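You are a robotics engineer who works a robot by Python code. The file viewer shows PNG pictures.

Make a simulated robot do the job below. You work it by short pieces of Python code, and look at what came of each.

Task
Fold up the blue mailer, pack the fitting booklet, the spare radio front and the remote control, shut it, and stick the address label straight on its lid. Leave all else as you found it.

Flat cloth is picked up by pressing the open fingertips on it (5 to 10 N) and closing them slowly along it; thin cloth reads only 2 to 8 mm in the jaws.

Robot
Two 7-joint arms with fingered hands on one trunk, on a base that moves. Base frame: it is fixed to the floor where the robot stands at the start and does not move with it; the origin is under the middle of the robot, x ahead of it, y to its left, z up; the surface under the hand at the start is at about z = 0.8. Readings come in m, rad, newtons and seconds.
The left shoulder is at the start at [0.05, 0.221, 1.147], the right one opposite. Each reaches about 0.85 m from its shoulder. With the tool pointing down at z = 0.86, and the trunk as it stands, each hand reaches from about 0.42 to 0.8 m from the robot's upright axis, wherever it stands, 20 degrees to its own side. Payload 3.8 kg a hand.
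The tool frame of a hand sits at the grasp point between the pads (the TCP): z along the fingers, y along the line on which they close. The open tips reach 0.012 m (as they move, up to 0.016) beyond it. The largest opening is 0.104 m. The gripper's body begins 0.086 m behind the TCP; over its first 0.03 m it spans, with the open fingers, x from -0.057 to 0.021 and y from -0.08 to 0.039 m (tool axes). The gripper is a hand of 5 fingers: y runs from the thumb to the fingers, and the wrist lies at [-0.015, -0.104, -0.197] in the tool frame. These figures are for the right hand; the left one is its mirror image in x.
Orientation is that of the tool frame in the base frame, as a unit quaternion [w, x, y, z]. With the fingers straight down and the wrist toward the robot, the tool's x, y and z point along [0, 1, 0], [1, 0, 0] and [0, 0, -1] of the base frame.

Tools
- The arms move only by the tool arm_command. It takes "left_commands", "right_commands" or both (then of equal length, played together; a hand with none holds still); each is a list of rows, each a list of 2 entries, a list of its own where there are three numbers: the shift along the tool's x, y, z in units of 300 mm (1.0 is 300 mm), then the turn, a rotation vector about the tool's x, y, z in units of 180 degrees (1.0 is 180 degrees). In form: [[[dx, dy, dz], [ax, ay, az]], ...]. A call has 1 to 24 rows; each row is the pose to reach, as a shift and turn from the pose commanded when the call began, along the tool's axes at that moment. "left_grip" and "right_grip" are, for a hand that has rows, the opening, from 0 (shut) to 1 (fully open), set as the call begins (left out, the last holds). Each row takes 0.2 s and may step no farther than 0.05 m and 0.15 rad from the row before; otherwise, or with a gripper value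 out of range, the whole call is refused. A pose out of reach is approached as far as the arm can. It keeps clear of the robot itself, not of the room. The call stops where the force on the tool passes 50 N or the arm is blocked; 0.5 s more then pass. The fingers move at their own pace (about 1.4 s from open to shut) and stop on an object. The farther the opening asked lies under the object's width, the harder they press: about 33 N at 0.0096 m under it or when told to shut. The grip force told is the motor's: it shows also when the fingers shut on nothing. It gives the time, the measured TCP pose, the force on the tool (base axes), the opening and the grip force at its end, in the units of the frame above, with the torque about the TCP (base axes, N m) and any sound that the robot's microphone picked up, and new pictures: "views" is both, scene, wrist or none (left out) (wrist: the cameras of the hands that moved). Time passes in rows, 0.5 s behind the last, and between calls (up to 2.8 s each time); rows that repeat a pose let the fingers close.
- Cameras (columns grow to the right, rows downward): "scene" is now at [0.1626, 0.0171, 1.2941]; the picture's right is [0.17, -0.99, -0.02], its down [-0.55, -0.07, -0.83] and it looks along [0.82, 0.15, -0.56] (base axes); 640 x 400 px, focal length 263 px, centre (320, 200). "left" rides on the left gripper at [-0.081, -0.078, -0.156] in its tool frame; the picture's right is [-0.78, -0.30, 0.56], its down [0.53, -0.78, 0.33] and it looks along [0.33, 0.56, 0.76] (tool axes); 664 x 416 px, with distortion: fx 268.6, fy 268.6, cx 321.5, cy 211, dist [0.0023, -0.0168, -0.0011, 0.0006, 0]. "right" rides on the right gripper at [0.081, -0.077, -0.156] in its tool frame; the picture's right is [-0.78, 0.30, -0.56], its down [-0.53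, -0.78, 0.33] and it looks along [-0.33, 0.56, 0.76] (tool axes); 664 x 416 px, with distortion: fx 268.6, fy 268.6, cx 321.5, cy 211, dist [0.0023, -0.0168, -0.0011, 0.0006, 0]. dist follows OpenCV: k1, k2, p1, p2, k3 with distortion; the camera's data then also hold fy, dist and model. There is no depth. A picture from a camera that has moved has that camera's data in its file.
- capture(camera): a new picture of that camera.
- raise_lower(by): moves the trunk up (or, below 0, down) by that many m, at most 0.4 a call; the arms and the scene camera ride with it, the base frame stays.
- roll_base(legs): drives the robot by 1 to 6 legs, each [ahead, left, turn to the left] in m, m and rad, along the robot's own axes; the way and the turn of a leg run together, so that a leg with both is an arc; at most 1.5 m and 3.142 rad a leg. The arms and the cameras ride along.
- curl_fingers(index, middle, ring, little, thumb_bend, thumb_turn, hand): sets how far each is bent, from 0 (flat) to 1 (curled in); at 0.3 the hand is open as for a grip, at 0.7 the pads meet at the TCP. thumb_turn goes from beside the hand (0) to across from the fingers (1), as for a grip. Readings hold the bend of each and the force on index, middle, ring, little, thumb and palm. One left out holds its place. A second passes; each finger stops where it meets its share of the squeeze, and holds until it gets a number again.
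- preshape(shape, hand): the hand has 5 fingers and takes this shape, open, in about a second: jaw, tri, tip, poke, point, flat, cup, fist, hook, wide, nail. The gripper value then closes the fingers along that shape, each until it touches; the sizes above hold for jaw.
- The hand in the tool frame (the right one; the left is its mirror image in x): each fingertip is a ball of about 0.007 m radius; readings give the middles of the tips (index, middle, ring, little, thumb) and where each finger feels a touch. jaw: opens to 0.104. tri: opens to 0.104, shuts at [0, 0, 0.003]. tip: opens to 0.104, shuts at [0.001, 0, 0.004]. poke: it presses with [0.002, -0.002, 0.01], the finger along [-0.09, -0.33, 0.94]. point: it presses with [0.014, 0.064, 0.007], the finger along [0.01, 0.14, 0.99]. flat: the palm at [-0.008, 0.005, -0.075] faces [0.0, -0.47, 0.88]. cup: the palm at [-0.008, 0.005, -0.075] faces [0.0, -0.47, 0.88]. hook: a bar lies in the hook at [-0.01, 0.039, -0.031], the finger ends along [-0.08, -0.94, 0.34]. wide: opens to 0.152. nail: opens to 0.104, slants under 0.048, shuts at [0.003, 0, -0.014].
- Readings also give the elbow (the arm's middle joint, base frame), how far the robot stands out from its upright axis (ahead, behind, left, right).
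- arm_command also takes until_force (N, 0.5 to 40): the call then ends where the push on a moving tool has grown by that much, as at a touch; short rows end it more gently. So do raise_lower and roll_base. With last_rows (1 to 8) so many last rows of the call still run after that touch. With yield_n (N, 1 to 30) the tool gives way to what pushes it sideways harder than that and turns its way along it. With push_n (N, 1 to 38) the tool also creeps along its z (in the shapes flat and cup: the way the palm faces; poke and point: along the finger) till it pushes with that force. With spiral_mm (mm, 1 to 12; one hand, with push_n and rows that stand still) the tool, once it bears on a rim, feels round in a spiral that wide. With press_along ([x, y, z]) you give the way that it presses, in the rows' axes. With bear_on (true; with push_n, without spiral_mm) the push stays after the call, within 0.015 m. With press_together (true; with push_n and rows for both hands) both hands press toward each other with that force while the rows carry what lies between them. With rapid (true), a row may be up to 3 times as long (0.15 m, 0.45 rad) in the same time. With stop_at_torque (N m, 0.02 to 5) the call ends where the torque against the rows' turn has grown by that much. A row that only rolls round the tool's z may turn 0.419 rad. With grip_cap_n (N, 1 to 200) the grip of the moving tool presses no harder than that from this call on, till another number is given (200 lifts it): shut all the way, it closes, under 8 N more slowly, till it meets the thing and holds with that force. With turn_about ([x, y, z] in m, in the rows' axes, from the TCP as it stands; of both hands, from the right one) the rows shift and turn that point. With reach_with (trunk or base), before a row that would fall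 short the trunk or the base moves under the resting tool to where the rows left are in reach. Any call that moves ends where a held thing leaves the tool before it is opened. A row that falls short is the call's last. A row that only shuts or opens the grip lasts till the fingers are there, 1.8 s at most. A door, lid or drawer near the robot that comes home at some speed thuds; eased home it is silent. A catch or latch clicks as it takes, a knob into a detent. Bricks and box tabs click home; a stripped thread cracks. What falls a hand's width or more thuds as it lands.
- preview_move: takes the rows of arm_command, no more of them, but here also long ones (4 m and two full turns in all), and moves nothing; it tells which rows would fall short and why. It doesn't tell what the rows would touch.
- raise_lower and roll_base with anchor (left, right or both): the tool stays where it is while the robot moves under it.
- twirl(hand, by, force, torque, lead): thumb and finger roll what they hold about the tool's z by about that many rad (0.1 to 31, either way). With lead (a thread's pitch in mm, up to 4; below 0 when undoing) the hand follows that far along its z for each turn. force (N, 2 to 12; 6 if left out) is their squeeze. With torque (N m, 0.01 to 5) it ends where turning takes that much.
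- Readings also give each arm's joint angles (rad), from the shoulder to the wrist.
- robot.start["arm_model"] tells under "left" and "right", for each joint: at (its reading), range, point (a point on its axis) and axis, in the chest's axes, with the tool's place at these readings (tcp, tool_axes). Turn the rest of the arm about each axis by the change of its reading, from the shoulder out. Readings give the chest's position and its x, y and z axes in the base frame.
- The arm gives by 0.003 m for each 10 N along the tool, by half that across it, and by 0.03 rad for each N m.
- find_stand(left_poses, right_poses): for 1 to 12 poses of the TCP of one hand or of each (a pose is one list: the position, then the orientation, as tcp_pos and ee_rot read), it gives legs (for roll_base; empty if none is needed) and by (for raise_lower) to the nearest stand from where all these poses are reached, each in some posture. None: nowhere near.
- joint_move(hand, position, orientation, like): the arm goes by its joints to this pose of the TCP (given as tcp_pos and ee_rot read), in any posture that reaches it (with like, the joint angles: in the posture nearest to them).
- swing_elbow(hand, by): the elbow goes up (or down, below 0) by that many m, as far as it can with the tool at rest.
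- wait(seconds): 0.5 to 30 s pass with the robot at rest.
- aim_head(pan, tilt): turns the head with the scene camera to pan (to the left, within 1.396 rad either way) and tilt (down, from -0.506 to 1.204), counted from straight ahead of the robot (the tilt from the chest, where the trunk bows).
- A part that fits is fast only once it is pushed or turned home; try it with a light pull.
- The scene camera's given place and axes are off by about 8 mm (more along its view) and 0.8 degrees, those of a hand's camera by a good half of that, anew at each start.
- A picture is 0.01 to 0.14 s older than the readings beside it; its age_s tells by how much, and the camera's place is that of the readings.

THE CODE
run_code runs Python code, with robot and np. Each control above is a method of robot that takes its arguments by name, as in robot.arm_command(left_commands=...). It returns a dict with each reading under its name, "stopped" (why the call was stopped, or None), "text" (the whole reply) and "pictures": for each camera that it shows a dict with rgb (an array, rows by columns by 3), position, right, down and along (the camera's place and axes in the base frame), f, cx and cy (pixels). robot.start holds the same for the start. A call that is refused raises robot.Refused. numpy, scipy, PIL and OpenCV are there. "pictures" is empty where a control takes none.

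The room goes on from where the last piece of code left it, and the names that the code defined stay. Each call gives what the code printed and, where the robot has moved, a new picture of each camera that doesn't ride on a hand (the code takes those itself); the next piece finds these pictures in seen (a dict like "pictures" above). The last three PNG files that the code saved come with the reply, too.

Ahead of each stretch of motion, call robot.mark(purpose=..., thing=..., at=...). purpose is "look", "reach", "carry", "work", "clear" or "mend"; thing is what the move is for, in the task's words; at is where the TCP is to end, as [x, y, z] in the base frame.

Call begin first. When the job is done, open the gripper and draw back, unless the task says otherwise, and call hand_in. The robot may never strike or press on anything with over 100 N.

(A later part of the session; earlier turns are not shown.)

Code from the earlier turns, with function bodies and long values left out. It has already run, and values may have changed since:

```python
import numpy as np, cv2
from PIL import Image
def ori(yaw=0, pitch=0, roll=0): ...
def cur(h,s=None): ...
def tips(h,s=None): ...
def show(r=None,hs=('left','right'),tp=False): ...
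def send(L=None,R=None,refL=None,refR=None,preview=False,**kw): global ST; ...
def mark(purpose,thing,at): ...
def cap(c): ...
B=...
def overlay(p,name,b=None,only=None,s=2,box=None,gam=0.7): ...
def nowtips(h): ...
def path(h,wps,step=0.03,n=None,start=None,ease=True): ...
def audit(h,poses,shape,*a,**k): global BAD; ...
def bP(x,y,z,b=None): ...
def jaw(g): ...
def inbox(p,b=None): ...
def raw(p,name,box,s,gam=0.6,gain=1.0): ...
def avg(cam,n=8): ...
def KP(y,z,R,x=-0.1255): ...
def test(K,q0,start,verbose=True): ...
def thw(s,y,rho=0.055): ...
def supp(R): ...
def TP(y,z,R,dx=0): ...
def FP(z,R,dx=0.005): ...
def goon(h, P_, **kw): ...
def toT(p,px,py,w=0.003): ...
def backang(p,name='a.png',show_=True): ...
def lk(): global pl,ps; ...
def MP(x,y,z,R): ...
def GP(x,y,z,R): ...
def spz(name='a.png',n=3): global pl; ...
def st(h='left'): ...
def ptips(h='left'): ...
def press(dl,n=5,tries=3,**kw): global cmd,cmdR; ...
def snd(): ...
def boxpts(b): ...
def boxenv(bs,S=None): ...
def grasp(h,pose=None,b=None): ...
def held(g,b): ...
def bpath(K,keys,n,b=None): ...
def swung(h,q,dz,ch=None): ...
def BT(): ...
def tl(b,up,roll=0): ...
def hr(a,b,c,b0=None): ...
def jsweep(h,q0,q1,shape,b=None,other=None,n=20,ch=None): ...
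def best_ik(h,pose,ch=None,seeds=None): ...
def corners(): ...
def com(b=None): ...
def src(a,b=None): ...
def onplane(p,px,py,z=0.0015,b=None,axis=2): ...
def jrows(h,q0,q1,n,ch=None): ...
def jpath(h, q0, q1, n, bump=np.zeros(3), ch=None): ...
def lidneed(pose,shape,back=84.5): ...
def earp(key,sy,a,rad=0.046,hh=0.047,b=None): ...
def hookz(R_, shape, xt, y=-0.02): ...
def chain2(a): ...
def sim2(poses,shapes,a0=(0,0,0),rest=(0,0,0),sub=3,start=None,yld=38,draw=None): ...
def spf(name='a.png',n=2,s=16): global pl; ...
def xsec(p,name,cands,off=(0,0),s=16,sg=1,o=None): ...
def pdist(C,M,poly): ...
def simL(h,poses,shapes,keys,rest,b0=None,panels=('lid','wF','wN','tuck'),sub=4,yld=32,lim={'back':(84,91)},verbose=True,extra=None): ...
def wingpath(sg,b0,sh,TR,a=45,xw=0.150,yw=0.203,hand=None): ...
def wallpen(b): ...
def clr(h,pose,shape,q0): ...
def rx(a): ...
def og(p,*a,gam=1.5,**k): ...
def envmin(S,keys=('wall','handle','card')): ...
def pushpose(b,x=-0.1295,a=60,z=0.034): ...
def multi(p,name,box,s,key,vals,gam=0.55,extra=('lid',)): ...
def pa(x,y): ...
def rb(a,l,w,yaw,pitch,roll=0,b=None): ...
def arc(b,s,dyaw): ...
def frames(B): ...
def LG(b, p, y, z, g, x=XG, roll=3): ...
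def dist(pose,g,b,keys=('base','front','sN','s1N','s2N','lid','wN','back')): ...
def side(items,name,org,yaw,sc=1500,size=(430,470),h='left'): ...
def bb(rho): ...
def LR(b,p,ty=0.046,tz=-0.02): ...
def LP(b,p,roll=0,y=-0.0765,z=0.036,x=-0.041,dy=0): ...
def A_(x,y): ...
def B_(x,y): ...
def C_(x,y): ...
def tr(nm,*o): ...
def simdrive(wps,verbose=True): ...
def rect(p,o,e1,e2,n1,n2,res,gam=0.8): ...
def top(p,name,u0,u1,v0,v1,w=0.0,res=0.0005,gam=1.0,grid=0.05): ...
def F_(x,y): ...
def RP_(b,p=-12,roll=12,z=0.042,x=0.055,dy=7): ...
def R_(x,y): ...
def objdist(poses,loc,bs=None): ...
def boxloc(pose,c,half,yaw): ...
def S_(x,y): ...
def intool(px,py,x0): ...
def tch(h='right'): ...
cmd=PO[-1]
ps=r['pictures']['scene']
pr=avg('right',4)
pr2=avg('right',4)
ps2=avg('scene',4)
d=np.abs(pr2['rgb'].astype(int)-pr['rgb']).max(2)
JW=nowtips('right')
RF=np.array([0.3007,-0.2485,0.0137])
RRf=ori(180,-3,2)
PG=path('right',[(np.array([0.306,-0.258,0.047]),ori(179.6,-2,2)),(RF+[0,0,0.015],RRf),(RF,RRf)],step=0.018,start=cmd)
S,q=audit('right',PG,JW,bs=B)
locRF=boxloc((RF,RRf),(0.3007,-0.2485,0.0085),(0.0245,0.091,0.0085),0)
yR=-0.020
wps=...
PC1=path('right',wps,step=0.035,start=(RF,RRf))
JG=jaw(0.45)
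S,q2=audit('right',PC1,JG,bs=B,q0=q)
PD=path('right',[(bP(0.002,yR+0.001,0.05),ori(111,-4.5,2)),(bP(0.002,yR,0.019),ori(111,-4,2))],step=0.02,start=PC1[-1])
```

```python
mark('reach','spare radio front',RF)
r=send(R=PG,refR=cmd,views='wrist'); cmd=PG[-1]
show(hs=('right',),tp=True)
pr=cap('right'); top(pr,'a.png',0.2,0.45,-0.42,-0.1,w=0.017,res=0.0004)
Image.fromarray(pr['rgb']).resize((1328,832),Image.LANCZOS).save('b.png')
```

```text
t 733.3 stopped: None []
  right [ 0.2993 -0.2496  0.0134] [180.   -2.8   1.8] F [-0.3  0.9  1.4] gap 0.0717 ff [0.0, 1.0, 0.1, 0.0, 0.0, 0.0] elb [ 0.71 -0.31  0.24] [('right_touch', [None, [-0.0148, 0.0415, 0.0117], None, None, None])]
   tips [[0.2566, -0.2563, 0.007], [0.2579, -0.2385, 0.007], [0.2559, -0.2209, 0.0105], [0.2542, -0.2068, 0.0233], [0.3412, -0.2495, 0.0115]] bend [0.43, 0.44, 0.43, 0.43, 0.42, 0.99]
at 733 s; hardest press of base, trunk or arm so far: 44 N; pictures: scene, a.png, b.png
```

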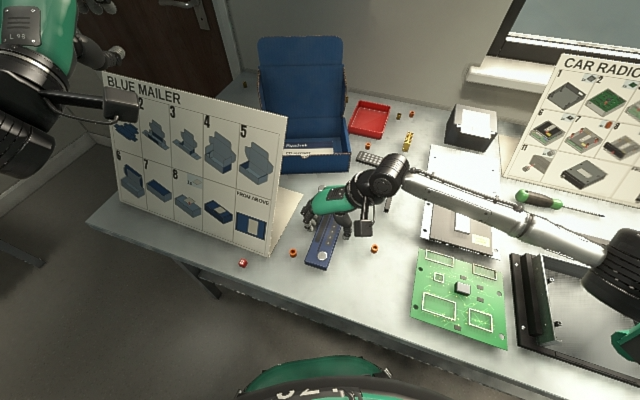

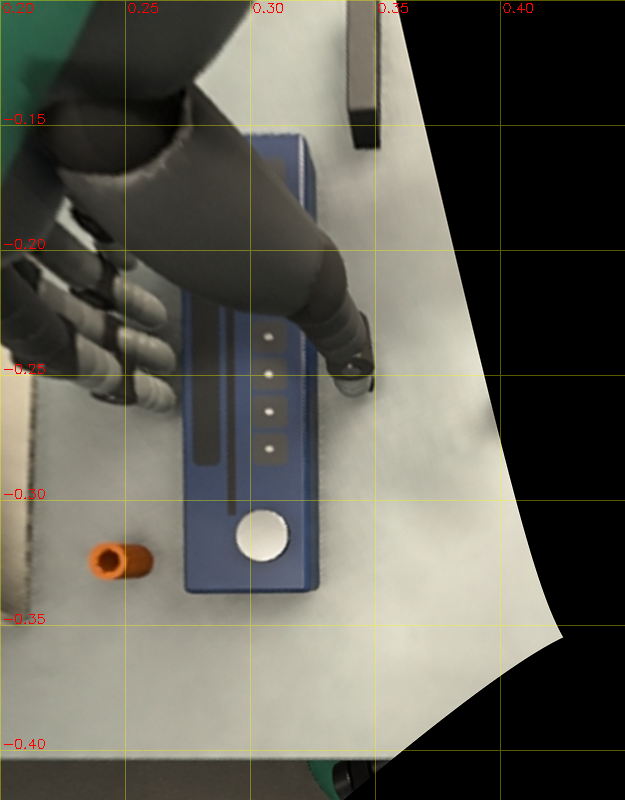

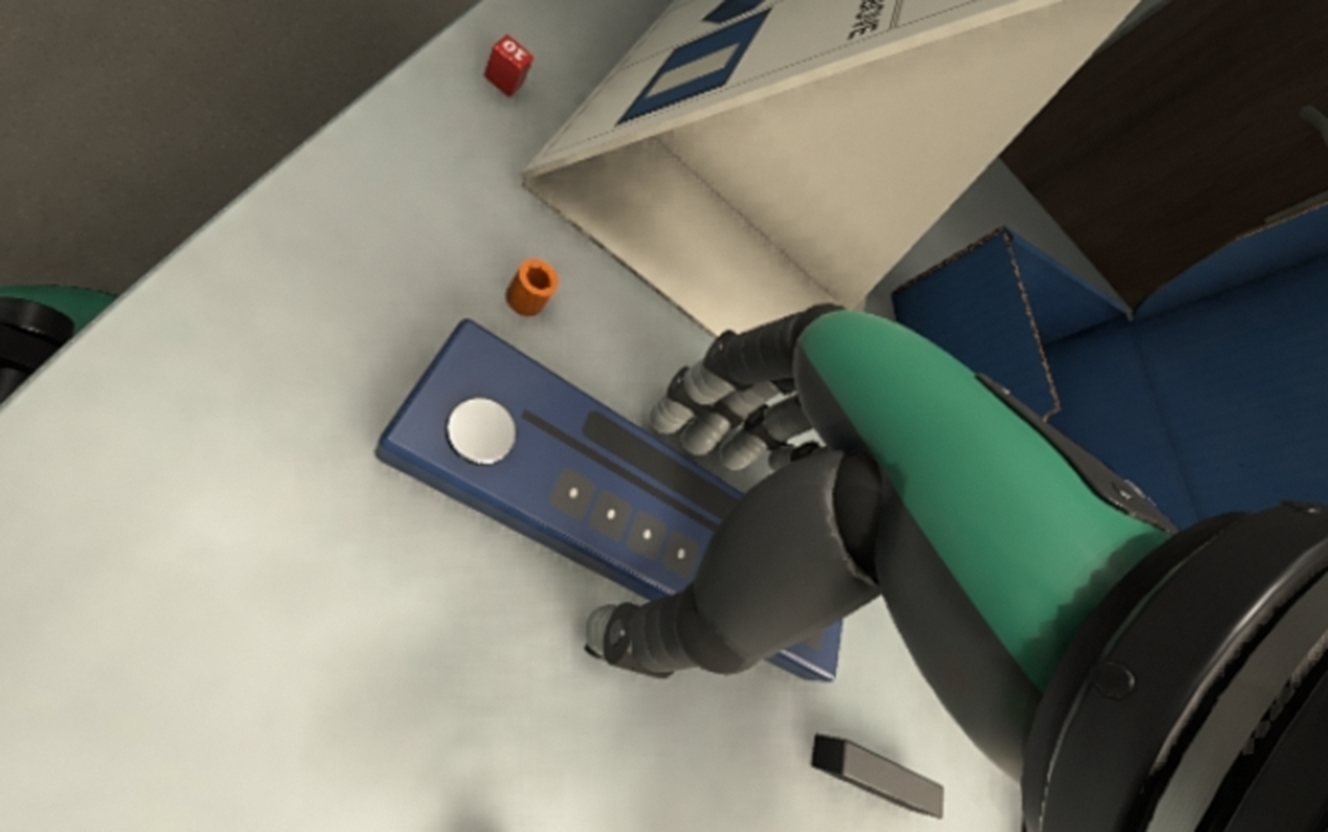

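```python
r=send(R=[(RF+[0,0,0.0005],RRf)]*4,refR=cmd,right_grip=0.2,grip_cap_n=10); cmd=(RF+[0,0,0.0005],RRf)
show(hs=('right',),tp=True); print(r['text'][:600])
```

```text
t 734.9 stopped: None []
  right [ 0.2992 -0.249   0.0142] [-180.    -2.9    1.9] F [ 0.8 -0.6  0.6] gap 0.0438 ff [5.1, 3.4, 1.2, 0.0, 9.7, 0.0] elb [ 0.71 -0.31  0.24] [('right_mean force', [-0.12, -0.15, -0.32]), ('right_touch', [[0.0062, 0.0237, 0.0041], [-0.0105, 0.0238, 0.0051], [-0.027, 0.0231, -0.0002], None, [0.0009, -0.0271, 0.0032]])]
   tips [[0.2709, -0.2549, 0.0089], [0.2707, -0.2379, 0.0083], [0.2706, -0.2205, 0.0117], [0.2738, -0.2062, 0.0239], [0.3319, -0.2507, 0.013]] bend [0.53, 0.53, 0.54, 0.58, 0.53, 1.0]
t: 734.9
left_tcp_pos: [0.5402, -0.2163, 1.1909]
left_ee_rot: [0.03, 0.05, 0.855, 0.515]
left_ft_force: [0.5, -0.1, 0.4]
left_mean force: [-0.1, -0.03, -0.14]
left_torque: [-0.02, 0.05, 0.01]
left_finger_gap: 0.0384
left_gripper_force: 0.0
left_shape: jaw
left_bend: [0.56, 0.56, 0.56, 0.56, 0.55, 1.0]
left_finger forces: [0.0, 0.2, 0.1, 0.0, 0.0, 0.0]
left_fingertips: [[-0.007, 0.0256, 0.0032], [0.0113, 0.0254, 0.0036], [0.0274, 0.0259, -0.0006], [0.042, 0.028, -0.0123], [-0.0003, -0.0259, 0.0023]]
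left_joint angles: [0.384, 1.031, -0.286, 2.347, -0.183, -0.833, 1.173]
left_elbow: [0.2658, -0.
at 735 s; hardest press of base, trunk or arm so far: 44 N; pictures: scene
```

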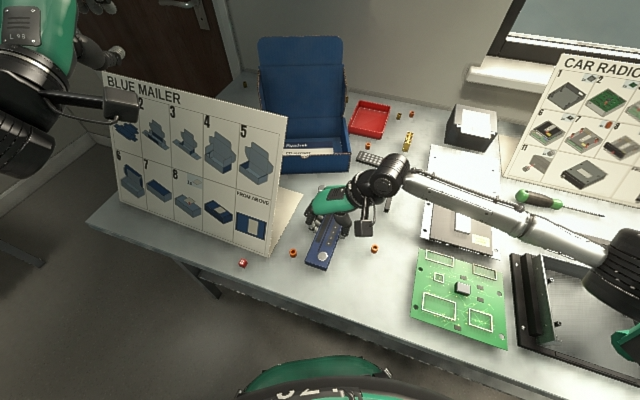

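```python
yR=-0.016
wps=[(RF+[0,0,0.02],RRf),(np.array([0.315,-0.235,0.075]),ori(175,-3,3)),(np.array([0.345,-0.15,0.125]),ori(150,-4,5)),(np.array([0.335,-0.075,0.138]),ori(125,-5,5)),(bP(0.10,-0.056,0.136),ori(113,-6,4)),(bP(0.03,-0.028,0.122),ori(111,-6,3)),(bP(0.003,yR+0.001,0.095),ori(111,-5.5,2))]
PC1=path('right',wps,step=0.035,start=cmd)
S,q2=audit('right',PC1,jaw(0.42),bs=B); objdist(PC1,locRF)
assert not BAD
mark('carry','spare radio front',bP(0.002,yR,0.02))
r=send(R=PC1,refR=cmd,views='wrist'); cmd=PC1[-1]
show(hs=('right',),tp=True); print(r['right_gripper_force'])
pr=cap('right'); overlay(pr,'a.png',only=['base','front','back','sN','sF'])
ps=cap('scene'); raw(ps,'b.png',(220,20,480,300),4)
```

```text
right err 0.000 {'wF': (0.013, 'f2', 12), 'card': (0.026, 'wrist', 15)} min|j6| 1.01 limit j2 0.50 q [ 1.21  0.1  -1.04  0.85  0.58 -1.18  0.78]
obj {'s1N': (0.022, 15), 'eFF': (0.024, 15), 'eBF': (0.027, 15), 'sF': (0.022, 15), 's1F': (0.017, 15), 's2F': (0.017, 15), 'wF': (0.027, 14), 'post': (0.025, 0), 'eFN': (0.026, 15), 'sN': (0.028, 15), 's2N': (0.022, 15)}
t 738.7 stopped: None []
  right [ 0.1667 -0.0354  0.0985] [110.9  -5.6   1.9] F [-0.2 -0.6 -0.3] gap 0.043 ff [5.1, 3.7, 1.0, 0.0, 9.8, 0.0] elb [ 0.5  -0.28  0.3 ] [('right_touch', [[0.0065, 0.0237, 0.0044], [-0.0114, 0.0243, 0.0053], [-0.0282, 0.0233, 0.0015], None, [0.0001, -0.0268, 0.0029]])]
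   tips [[0.1512, -0.0113, 0.0918], [0.167, -0.0051, 0.0912], [0.1832, 0.0014, 0.0947], [0.1974, 0.004, 0.107], [0.1787, -0.066, 0.0992]] bend [0.53, 0.53, 0.53, 0.58, 0.52, 1.0]
10.3
at 739 s; hardest press of base, trunk or arm so far: 44 N; pictures: scene, a.png, b.png
```

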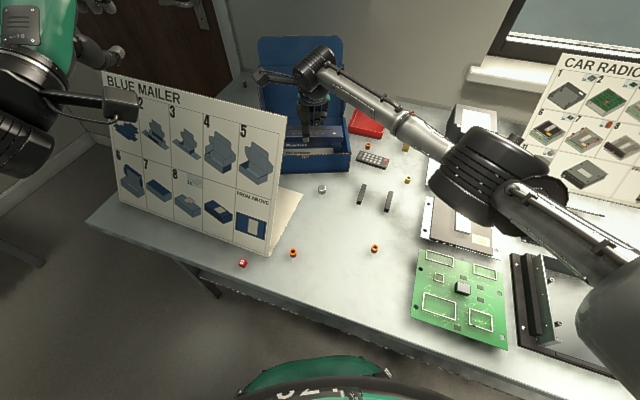

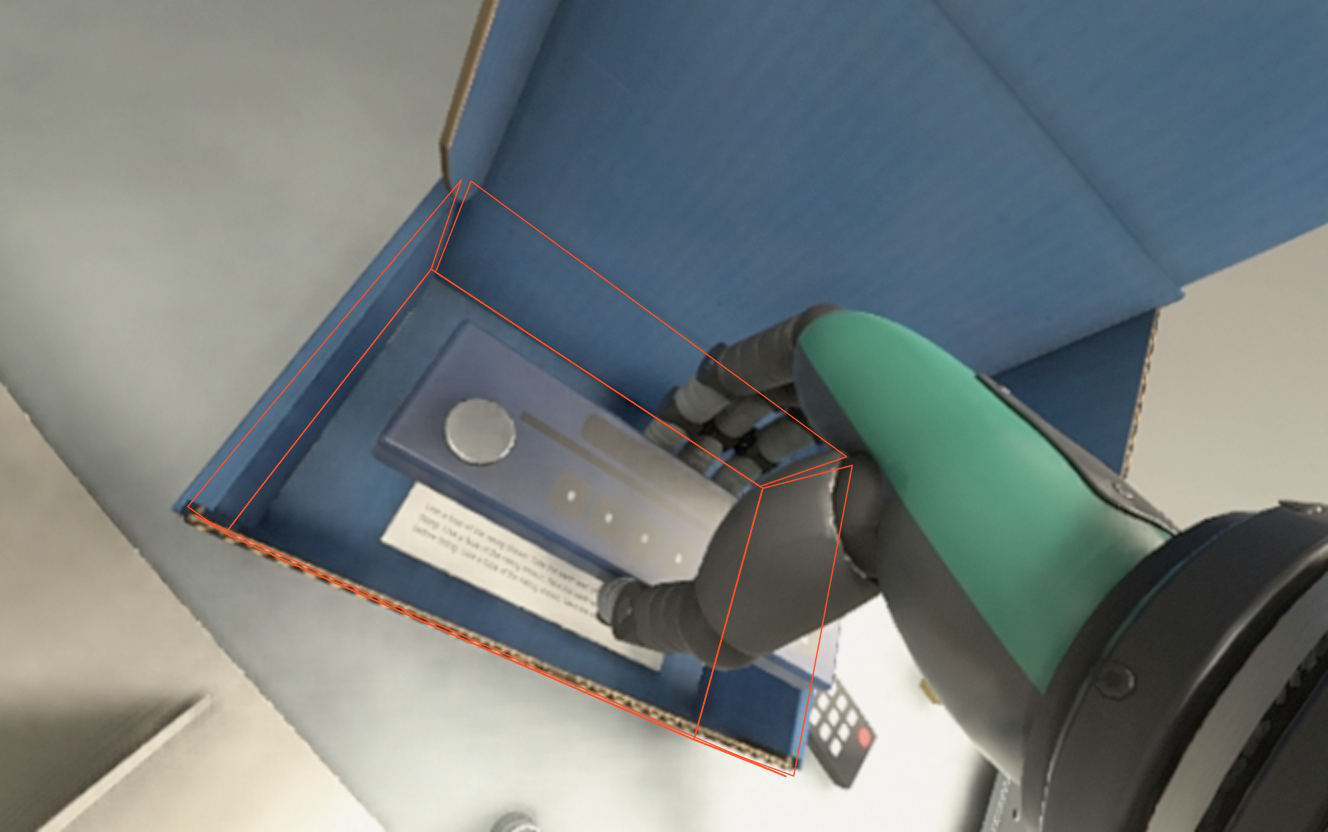

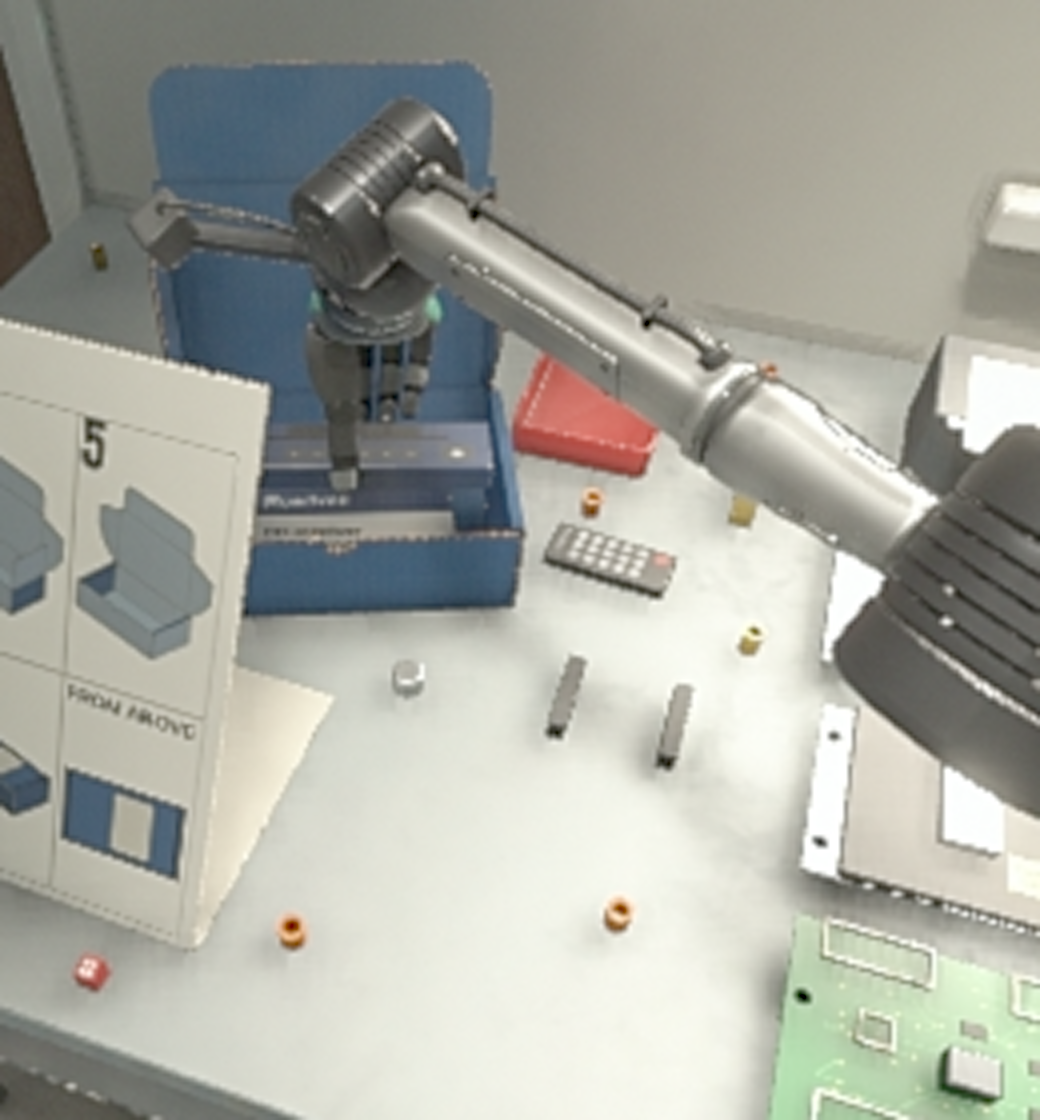

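```python
PD=path('right',[(bP(-0.004,yR+0.001,0.075),ori(111,-5,2)),(bP(-0.004,yR+0.001,0.05),ori(111,-4.5,2)),(bP(-0.004,yR,0.030),ori(111,-4,2))],step=0.02,start=cmd)
S,q3=audit('right',PD,jaw(0.42),bs=B); objdist(PD,locRF)
r=send(R=PD,refR=cmd); cmd=PD[-1]; show(hs=('right',))
if not r['stopped'] and np.linalg.norm(r['right_ft_force'])<3.5:
    PD2=[(bP(-0.004,yR,z),ori(111,-4,2)) for z in (0.025,0.021,0.018,0.016)]
    r=send(R=PD2,refR=cmd,until_force=2.0,views='wrist'); show(hs=('right',),tp=True)
print(inbox(cur('right')[0]))
pr=cap('right'); overlay(pr,'a.png',only=['base','front','back','sN','sF'])
```

```text
right err 0.000 {'front': (0.005, 'thumb', 4), 'card': (0.022, 'wrist', 1)} min|j6| 1.01 limit j2 0.43 q [ 1.15  0.03 -1.08  0.7   0.52 -1.01  0.81]
obj {'eFN': (0.011, 1), 'eBN': (0.019, 1), 'sN': (0.019, 1), 's1N': (0.014, 1), 's2N': (0.013, 1), 'eFF': (0.024, 0), 'eBF': (0.025, 1), 'sF': (0.025, 0), 's1F': (0.019, 0), 's2F': (0.019, 0), 'base': (0.013, 4)}
t 740.0 stopped: None []
  right [ 0.1555 -0.0367  0.0319] [111.1  -4.1   2.1] F [-0.1  0.7  0.3] gap 0.043 ff [5.2, 3.6, 1.1, 0.0, 9.7, 0.0] elb [ 0.48 -0.3   0.28] [('right_touch', [[0.0057, 0.0244, 0.0042], [-0.0114, 0.0241, 0.0045], [-0.0281, 0.023, 0.0004], None, [0.0002, -0.027, 0.0029]])]
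t 741.3 stopped: stopped in row 4 (right hand): the force on the tool changed by as much as was asked; the commanded pose now lies on the row's line, as far along as the tool got []
  right [ 0.1569 -0.0376  0.0225] [111.   -4.    2.1] F [-1.2  0.  -0.2] gap 0.0439 ff [5.3, 4.1, 0.8, 0.0, 10.1, 0.0] elb [ 0.47 -0.3   0.28] [('right_touch', [[0.006, 0.0239, 0.0041], [-0.0101, 0.0222, 0.0042], [-0.0279, 0.0236, 0.0011], None, [0.001, -0.0278, 0.0025]])]
   tips [[0.1406, -0.0144, 0.0171], [0.1566, -0.0088, 0.0156], [0.1732, -0.0007, 0.0194], [0.1876, 0.0016, 0.0316], [0.168, -0.0683, 0.0212]] bend [0.54, 0.54, 0.54, 0.58, 0.52, 1.0]
[-0.00446168 -0.01722986  0.021     ]
at 741 s; hardest press of base, trunk or arm so far: 44 N; pictures: scene, a.png
```

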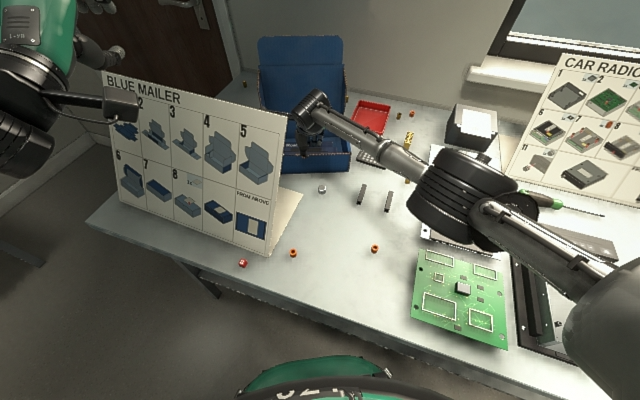

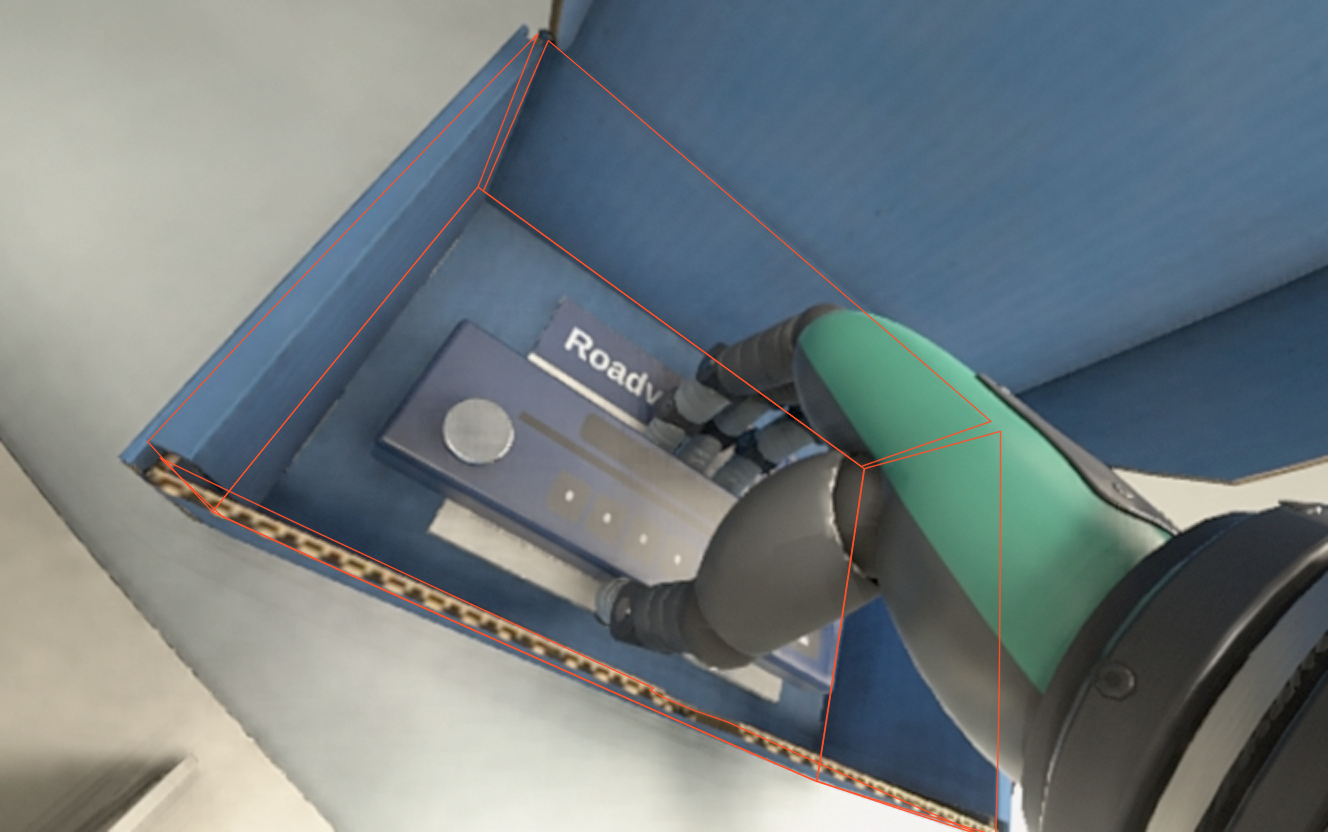

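```python
top(ps,'a.png',0.25,0.5,-0.1,0.15,w=0.011,res=0.0003)
c0=cur('right'); 
RM=np.array([0.345,0.020,0.0125]);RRm=ori(86,0,2)
p0=c0[0]
wps=[(p0+[0,0,0.025],ori(111,-4.5,2)),(bP(0.0,-0.016,0.085),ori(111,-5,2)),(bP(0.035,-0.03,0.115),ori(110,-5,3)),(bP(0.11,-0.06,0.12),ori(104,-4,3)),(bP(0.17,-0.055,0.10),ori(94,-2,2.5)),(RM+[-0.002,-0.004,0.055],ori(87,0,2))]
PO=[c0]*3+path('right',wps,step=0.035,start=c0)
print(len(PO))
S,q=audit('right',PO,jaw(0.53),bs=B)
PGm=path('right',[(RM+[0,0,0.02],RRm),(RM,RRm)],step=0.02,start=PO[-1])
S,q=audit('right',PGm,jaw(0.53),bs=B,q0=q)
for y,pit,z in ((0.038,5,0.021),(0.038,8,0.021),(0.032,4,0.037),(0.028,0,0.037)):
    S,q1=audit('right',[(bP(0,y,z),ori(111,pit,2))],jaw(0.38),bs=B,q0=q3,lim=0.03)
```

```text
13
right err 0.000 {'base': (0.006, 'f1tip', 0), 'front': (-0.003, 'thenar', 0), 'wF': (0.011, 'f2', 7), 'card': (0.021, 'wrist', 4), 'table': (0.009, 'f1tip', 0), 'post': (0.039, 'f0tip', 12)} min|j6| 1.00 limit j2 0.42 q [ 0.96  0.54 -0.94  1.33  0.39 -1.31  1.17]
right err 0.000 {'table': (0.001, 'f1tip', 3), 'post': (0.01, 'f0', 3)} min|j6| 1.19 limit j6 0.72 q [ 0.92  0.49 -0.97  1.19  0.34 -1.19  1.21]
right err 1.249 {'base': (0.006, 'thumbtip', 0), 'back': (-0.01, 'f2', 0), 'lid': (-0.006, 'f0', 0), 'table': (0.009, 'thumbtip', 0)} min|j6| 1.35 limit j1 0.00 q [ 2.97 -0.4  -2.57  0.03 -2.86  1.35  3.  ]
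right err 0.001 {'base': (0.005, 'thumbtip', 0), 'back': (-0.01, 'f0', 0), 'lid': (-0.006, 'f2', 0), 'table': (0.008, 'thumbtip', 0)} min|j6| 0.60 limit j4 0.15 q [ 1.24 -0.19 -1.1   0.18  0.42 -0.6   0.82]
right err 0.000 {'base': (0.022, 'thumbtip', 0), 'back': (-0.004, 'f0', 0), 'lid': (-0.006, 'f0', 0), 'table': (0.025, 'thumbtip', 0)} min|j6| 0.75 limit j2 0.28 q [ 1.24 -0.13 -1.08  0.32  0.48 -0.75  0.77]
right err 0.090 {'base': (0.024, 'f1tip', 0), 'back': (-0.003, 'f0', 0), 'lid': (-0.005, 'f0', 0), 'card': (0.005, 'fore', 0), 'table': (0.027, 'f1tip', 0)} min|j6| 0.63 limit j4 0.00 q [ 1.39 -0.34 -0.98  0.03  0.64 -0.63  0.52]
at 741 s; hardest press of base, trunk or arm so far: 44 N; pictures: a.png
```

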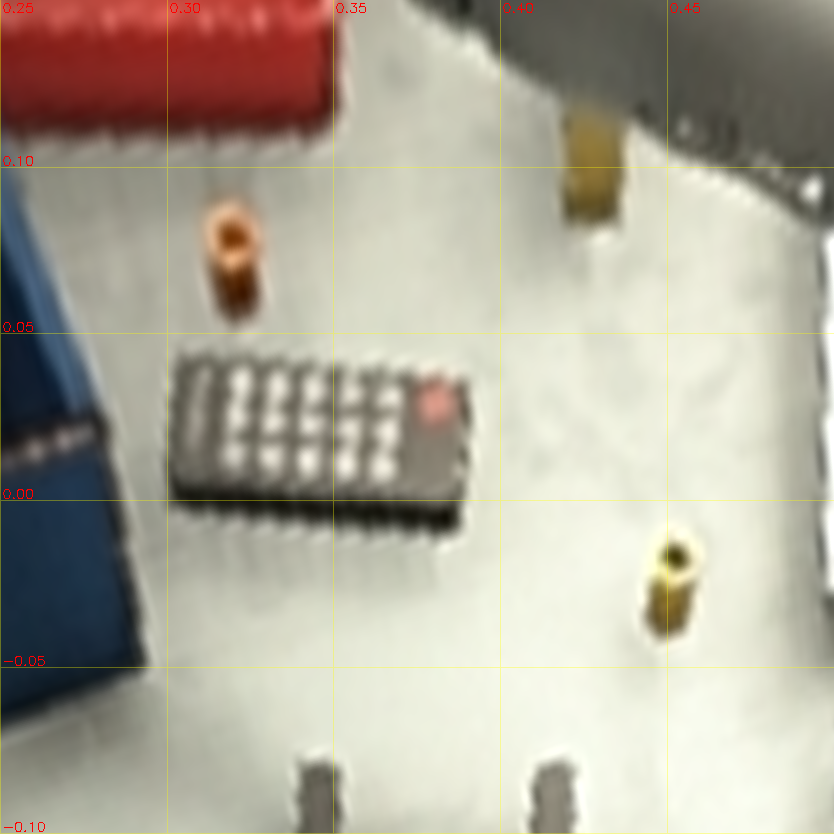

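```python
mark('clear','spare radio front',bP(0.0,-0.016,0.085))
n1=6
print([np.round(inbox(p[0]),3).tolist() for p in PO[:n1+1]])
r=send(R=PO[:5],right_grip=0.365); show(hs=('right',))
assert not r['stopped']
mark('reach','remote control',RM)
r=send(R=PO[5:],refR=PO[4],views='wrist'); cmd=PO[-1]; show(hs=('right',),tp=True)
pr=cap('right'); top(pr,'a.png',0.25,0.5,-0.1,0.15,w=0.011,res=0.0003)
ps=cap('scene'); raw(ps,'b.png',(220,20,480,300),4)
```

```text
[[-0.004, -0.017, 0.021], [-0.004, -0.017, 0.021], [-0.004, -0.017, 0.021], [-0.004, -0.017, 0.041], [-0.002, -0.016, 0.074], [0.011, -0.02, 0.101], [0.039, -0.032, 0.116]]
t 743.6 stopped: None []
  right [ 0.1579 -0.037   0.0767] [111.   -4.6   2. ] F [ 0.4 -0.5 -0.1] gap 0.0558 ff [0.0, 0.0, 0.0, 0.0, 0.0, 0.1] elb [ 0.49 -0.29  0.29] []
t 745.7 stopped: None []
  right [0.3425 0.0161 0.0698] [87.2 -0.2  2.3] F [-1.   0.2  0.8] gap 0.0557 ff [0.0, 0.0, 0.1, 0.0, 0.0, 0.0] elb [ 0.63 -0.28  0.26] []
   tips [[0.3379, 0.0515, 0.0659], [0.3546, 0.0488, 0.0651], [0.3718, 0.0495, 0.0687], [0.3869, 0.0511, 0.08], [0.3388, -0.0201, 0.0671]] bend [0.49, 0.49, 0.49, 0.49, 0.48, 1.0]
at 746 s; hardest press of base, trunk or arm so far: 44 N; pictures: scene, a.png, b.png
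```

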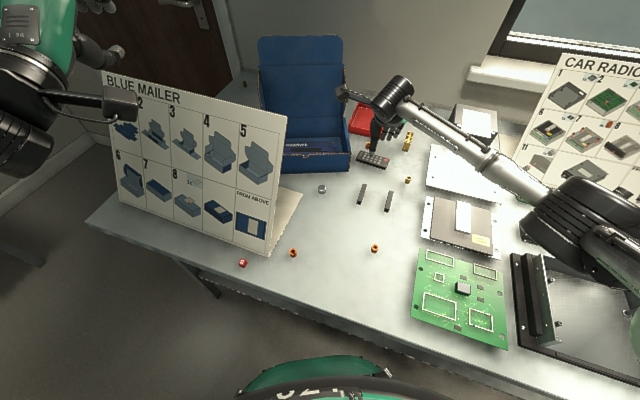

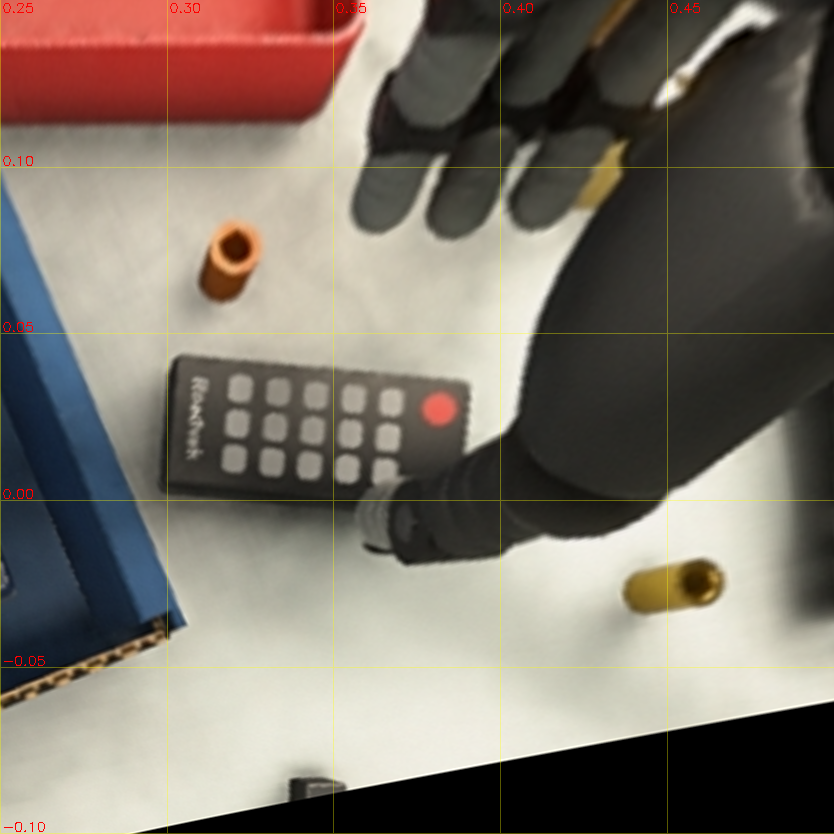

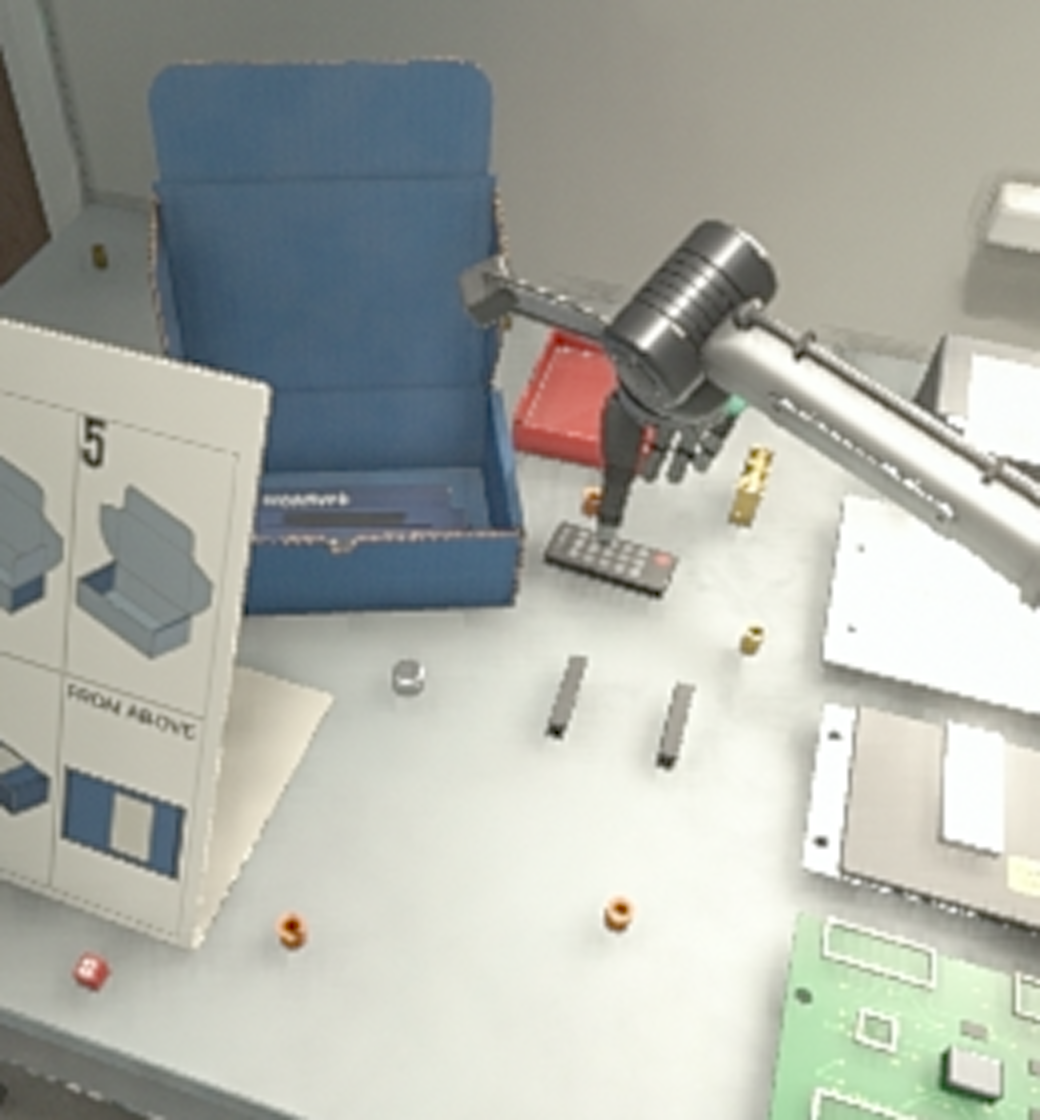

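```python
pr2=cap('right'); d=np.abs(pr2['rgb'].astype(int)-pr['rgb']).max(2); print((d>60).sum())
assert (d>60).sum()<200
RM=np.array([0.3465,0.0205,0.0125]);RRm=ori(85,0,2)
PGm=path('right',[(RM+[0,0,0.022],RRm),(RM,RRm)],step=0.02,start=cmd)
S,q=audit('right',PGm,jaw(0.53),bs=B)
r=send(R=PGm,refR=cmd); cmd=PGm[-1]; show(hs=('right',),tp=True)
pr=cap('right'); top(pr,'a.png',0.25,0.5,-0.1,0.15,w=0.011,res=0.0003)
```

```text
0
right err 0.000 {'table': (0.001, 'f1tip', 3), 'post': (0.012, 'f0', 3)} min|j6| 1.20 limit j6 0.71 q [ 0.92  0.49 -0.97  1.19  0.33 -1.2   1.22]
t 746.9 stopped: None []
  right [0.3455 0.0188 0.0126] [85.1 -0.   1.9] F [-0.1 -0.4  0.1] gap 0.0557 ff [0.1, 0.0, 0.0, 0.0, 0.1, 0.1] elb [ 0.62 -0.28  0.25] []
   tips [[0.3424, 0.0544, 0.0088], [0.3589, 0.051, 0.0081], [0.3761, 0.051, 0.0119], [0.3911, 0.0521, 0.0233], [0.3405, -0.0172, 0.0098]] bend [0.49, 0.49, 0.49, 0.49, 0.48, 1.0]
at 747 s; hardest press of base, trunk or arm so far: 44 N; pictures: scene, a.png
```

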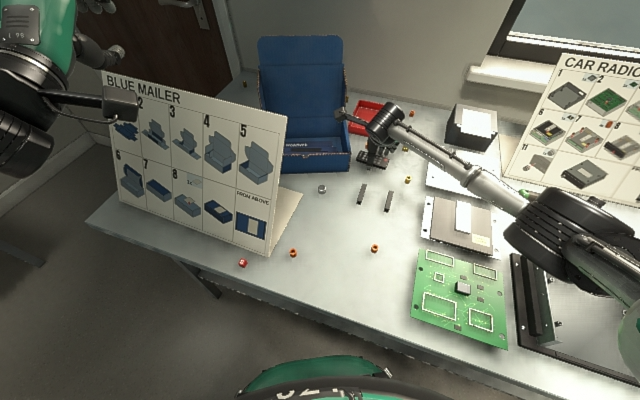

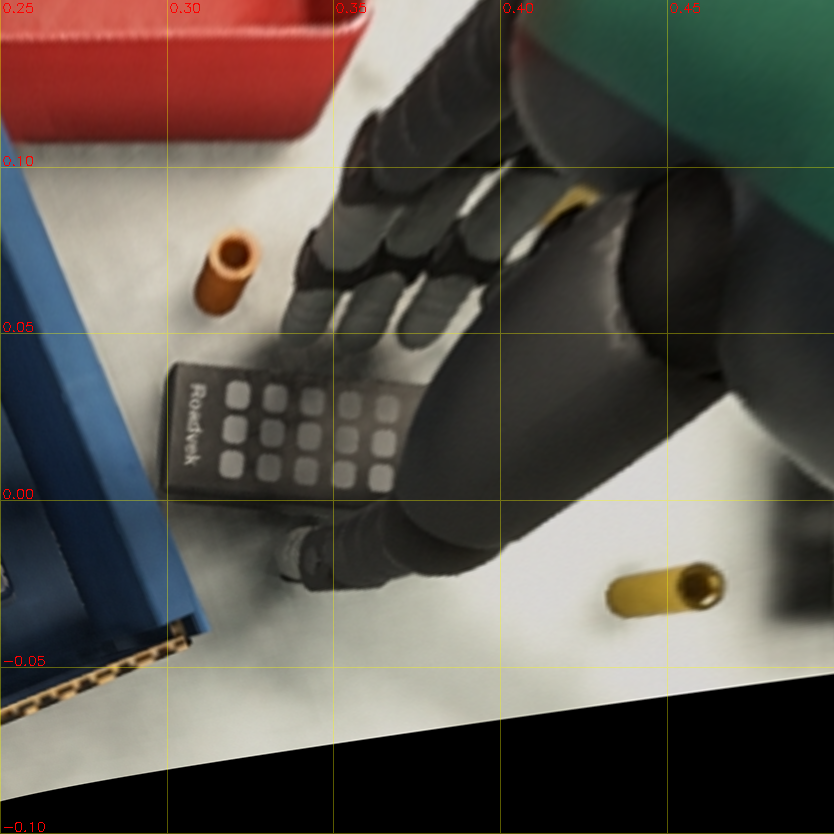

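```python
c1=(RM+[0,0,-0.0012],ori(85,0,1))
r=send(R=[c1]*4,refR=cmd,right_grip=0.12,grip_cap_n=6); cmd=c1
show(hs=('right',),tp=True); print(r['right_gripper_force'])
locRM=boxloc(cur('right'),(0.345,0.018,0.0055),(0.044,0.0185,0.0055),-5)
xM,yM=0.030,0.037
wps=[(RM+[0,0,0.03],ori(85,0,1)),(RM+[-0.01,-0.015,0.085],ori(90,2,1)),(bP(0.135,-0.035,0.118),ori(102,5,1)),(bP(0.06,-0.005,0.112),ori(109,9,1)),(bP(xM+0.004,0.022,0.085),ori(111,13,1)),(bP(xM,yM-0.004,0.055),ori(111,14,1)),(bP(xM,yM,0.035),ori(111,14,1))]
PC2=path('right',wps,step=0.03,start=cmd); print(len(PC2))
JM=nowtips('right')
S,q=audit('right',PC2+[(bP(xM,yM,0.023),ori(111,14,1))],JM,bs=B); objdist(PC2,locRM)
send(R=PC2+[(bP(xM,yM,0.023),ori(111,14,1))],refR=cmd,preview=True)
```

```text
t 748.1 stopped: None []
  right [0.3458 0.0199 0.0122] [85.1  0.2  1.2] F [-0.5 -0.1  0.7] gap 0.0351 ff [3.5, 1.5, 1.2, 0.0, 6.2, 0.0] elb [ 0.61 -0.29  0.25] [('right_mean force', [-0.04, -0.27, 0.63]), ('right_touch', [[0.0073, 0.019, 0.0045], [-0.0107, 0.0181, 0.0022], [-0.0266, 0.0167, 0.0007], None, [-0.0002, -0.0219, 0.0028]])]
   tips [[0.3415, 0.0442, 0.0084], [0.3594, 0.0427, 0.0098], [0.3748, 0.0403, 0.01], [0.3896, 0.0357, 0.0229], [0.3427, -0.0066, 0.0098]] bend [0.57, 0.58, 0.58, 0.62, 0.55, 1.0]
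6.1
12
right err 0.000 {'base': (0.004, 'thumbtip', 12), 'back': (-0.002, 'f0', 12), 'lid': (-0.002, 'f0', 12), 'wF': (-0.002, 'f1', 6), 'card': (0.031, 'wrist', 8), 'table': (0.007, 'thumbtip', 12), 'post': (0.019, 'f0tip', 0)} min|j6| 0.74 limit j2 0.49 q [ 1.08  0.09 -1.09  0.71  0.17 -0.74  1.03]
obj {'base': (0.016, 11), 'eFF': (0.019, 2), 'sF': (0.015, 2), 's1F': (0.015, 2), 's2F': (0.02, 3), 'wF': (0.021, 8), 'post': (0.02, 0), 'back': (0.018, 11)}
every row is in reach
right fingertips at the last pose, as now bent (base frame): [[0.851, -0.042, 0.827], [0.867, -0.045, 0.828], [0.883, -0.05, 0.829], [0.897, -0.058, 0.841], [0.847, -0.092, 0.816]]
at 748 s; hardest press of base, trunk or arm so far: 44 N; pictures: scene
```

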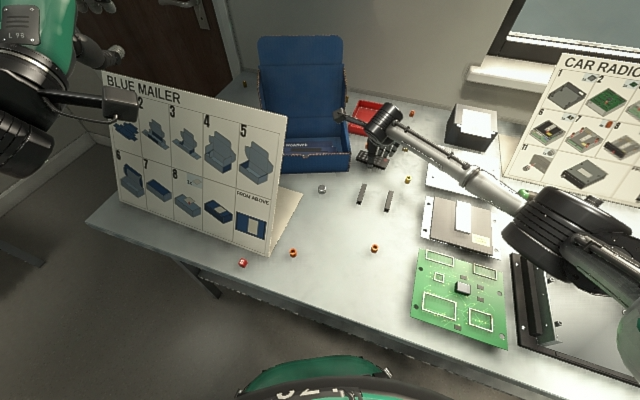

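```python
xM,yM=0.022,0.036
wps=[(RM+[0,0,0.03],ori(85,0,1)),(RM+[-0.005,-0.02,0.085],ori(90,2,1)),(bP(0.135,-0.05,0.116),ori(101,4,1)),(bP(0.07,-0.035,0.116),ori(108,7,1)),(bP(xM+0.008,0.0,0.10),ori(111,12,1)),(bP(xM,0.025,0.07),ori(111,15,1)),(bP(xM,yM-0.003,0.045),ori(111,16,1))]
PC2=path('right',wps,step=0.03,start=cmd); print(len(PC2))
S,q=audit('right',PC2+[(bP(xM,yM,0.023),ori(111,17,1))],JM,bs=B); objdist(PC2,locRM)
assert not BAD
mark('carry','remote control',bP(xM,yM,0.023))
r=send(R=PC2,refR=cmd,views='wrist'); cmd=PC2[-1]
show(hs=('right',),tp=True); print(r['right_gripper_force'],[inbox(t).round(4).tolist() for t in tips('right')])
pr=cap('right'); overlay(pr,'a.png',only=['base','front','back','sN','sF'])
```

```text
13
right err 0.000 {'base': (0.003, 'thumbtip', 13), 'back': (0.001, 'f0', 13), 'lid': (0.002, 'f0', 13), 'card': (0.019, 'wrist', 9), 'table': (0.006, 'thumbtip', 13), 'post': (0.019, 'f0tip', 0)} min|j6| 0.74 limit j2 0.49 q [ 1.06  0.09 -1.11  0.74  0.07 -0.74  1.13]
obj {'base': (0.025, 12), 'eFF': (0.021, 2), 'sF': (0.018, 2), 's1F': (0.018, 2), 's2F': (0.022, 3), 'post': (0.02, 0), 'back': (0.022, 12)}
t 751.5 stopped: None []
  right [0.1631 0.0181 0.0489] [111.2  16.1   0.9] F [ 0.6 -0.7  0.4] gap 0.0345 ff [3.8, 1.5, 1.0, 0.0, 6.1, 0.0] elb [ 0.51 -0.3   0.27] [('right_touch', [[0.0055, 0.0189, 0.0043], [-0.0101, 0.0181, 0.0034], [-0.027, 0.0172, -0.0004], None, [0.0, -0.0227, 0.003]])]
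   tips [[0.1494, 0.0369, 0.0518], [0.1642, 0.0448, 0.0512], [0.1806, 0.0489, 0.0551], [0.1968, 0.048, 0.0647], [0.1723, -0.0056, 0.0386]] bend [0.57, 0.57, 0.58, 0.62, 0.55, 1.0]
6.0 [[0.0154, 0.055, 0.0503], [0.0321, 0.057, 0.0497], [0.0489, 0.0549, 0.0536], [0.0636, 0.0482, 0.0632], [0.0215, 0.0071, 0.0371]]
at 751 s; hardest press of base, trunk or arm so far: 44 N; pictures: scene, a.png
```

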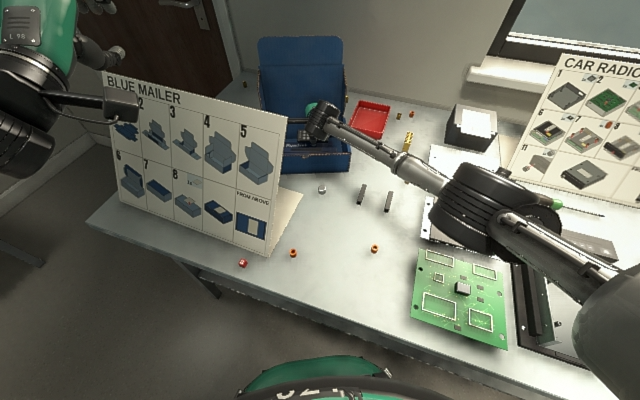

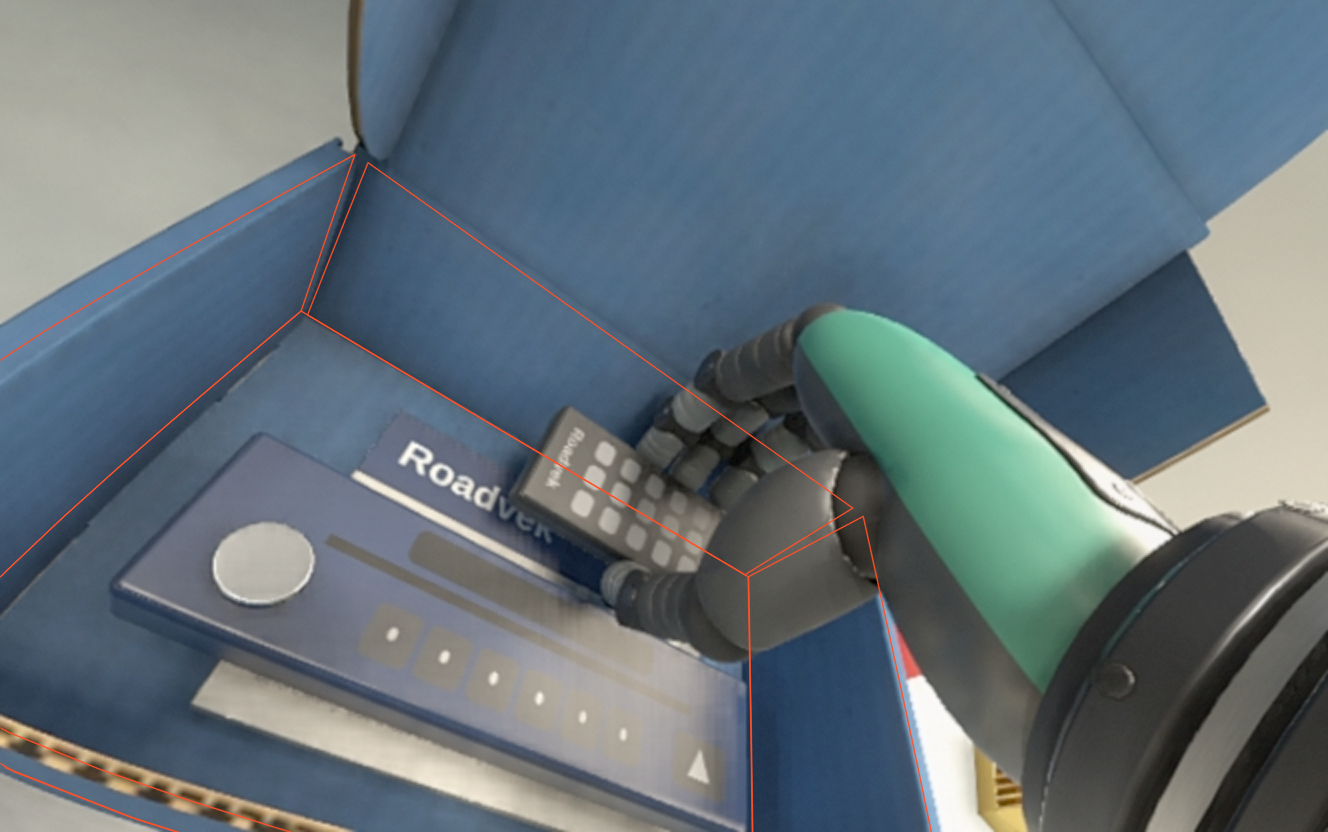

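```python
PD2=[(bP(xM,y,z),ori(111,p,1)) for y,z,p in ((0.0365,0.040,16),(0.038,0.035,16),(0.0385,0.030,16),(0.039,0.026,16))]
r=send(R=PD2,refR=cmd,until_force=1.8,views='wrist'); show(hs=('right',))
print([inbox(t).round(4).tolist() for t in tips('right')],inbox(cur('right')[0]))
pr=cap('right'); overlay(pr,'a.png',only=['base','front','back','sN','sF'])
```

```text
t 752.6 stopped: stopped in row 3 (right hand): the force on the tool changed by as much as was asked; the commanded pose now lies on the row's line, as far along as the tool got []
  right [0.1628 0.0238 0.043 ] [111.1  16.1   0.9] F [-0.1  0.6  0.7] gap 0.0347 ff [3.7, 1.7, 0.9, 0.0, 6.5, 0.0] elb [ 0.5  -0.3   0.27] [('right_touch', [[0.0064, 0.0187, 0.0041], [-0.0098, 0.018, 0.0045], [-0.0272, 0.0168, -0.0002], None, [0.0007, -0.0213, 0.0027]])]
[[0.017, 0.0623, 0.0449], [0.034, 0.0624, 0.0438], [0.0507, 0.0603, 0.046], [0.0655, 0.0536, 0.0573], [0.0219, 0.0133, 0.0312]] [0.02322752 0.03790959 0.0415    ]
at 753 s; hardest press of base, trunk or arm so far: 44 N; pictures: scene, a.png
```

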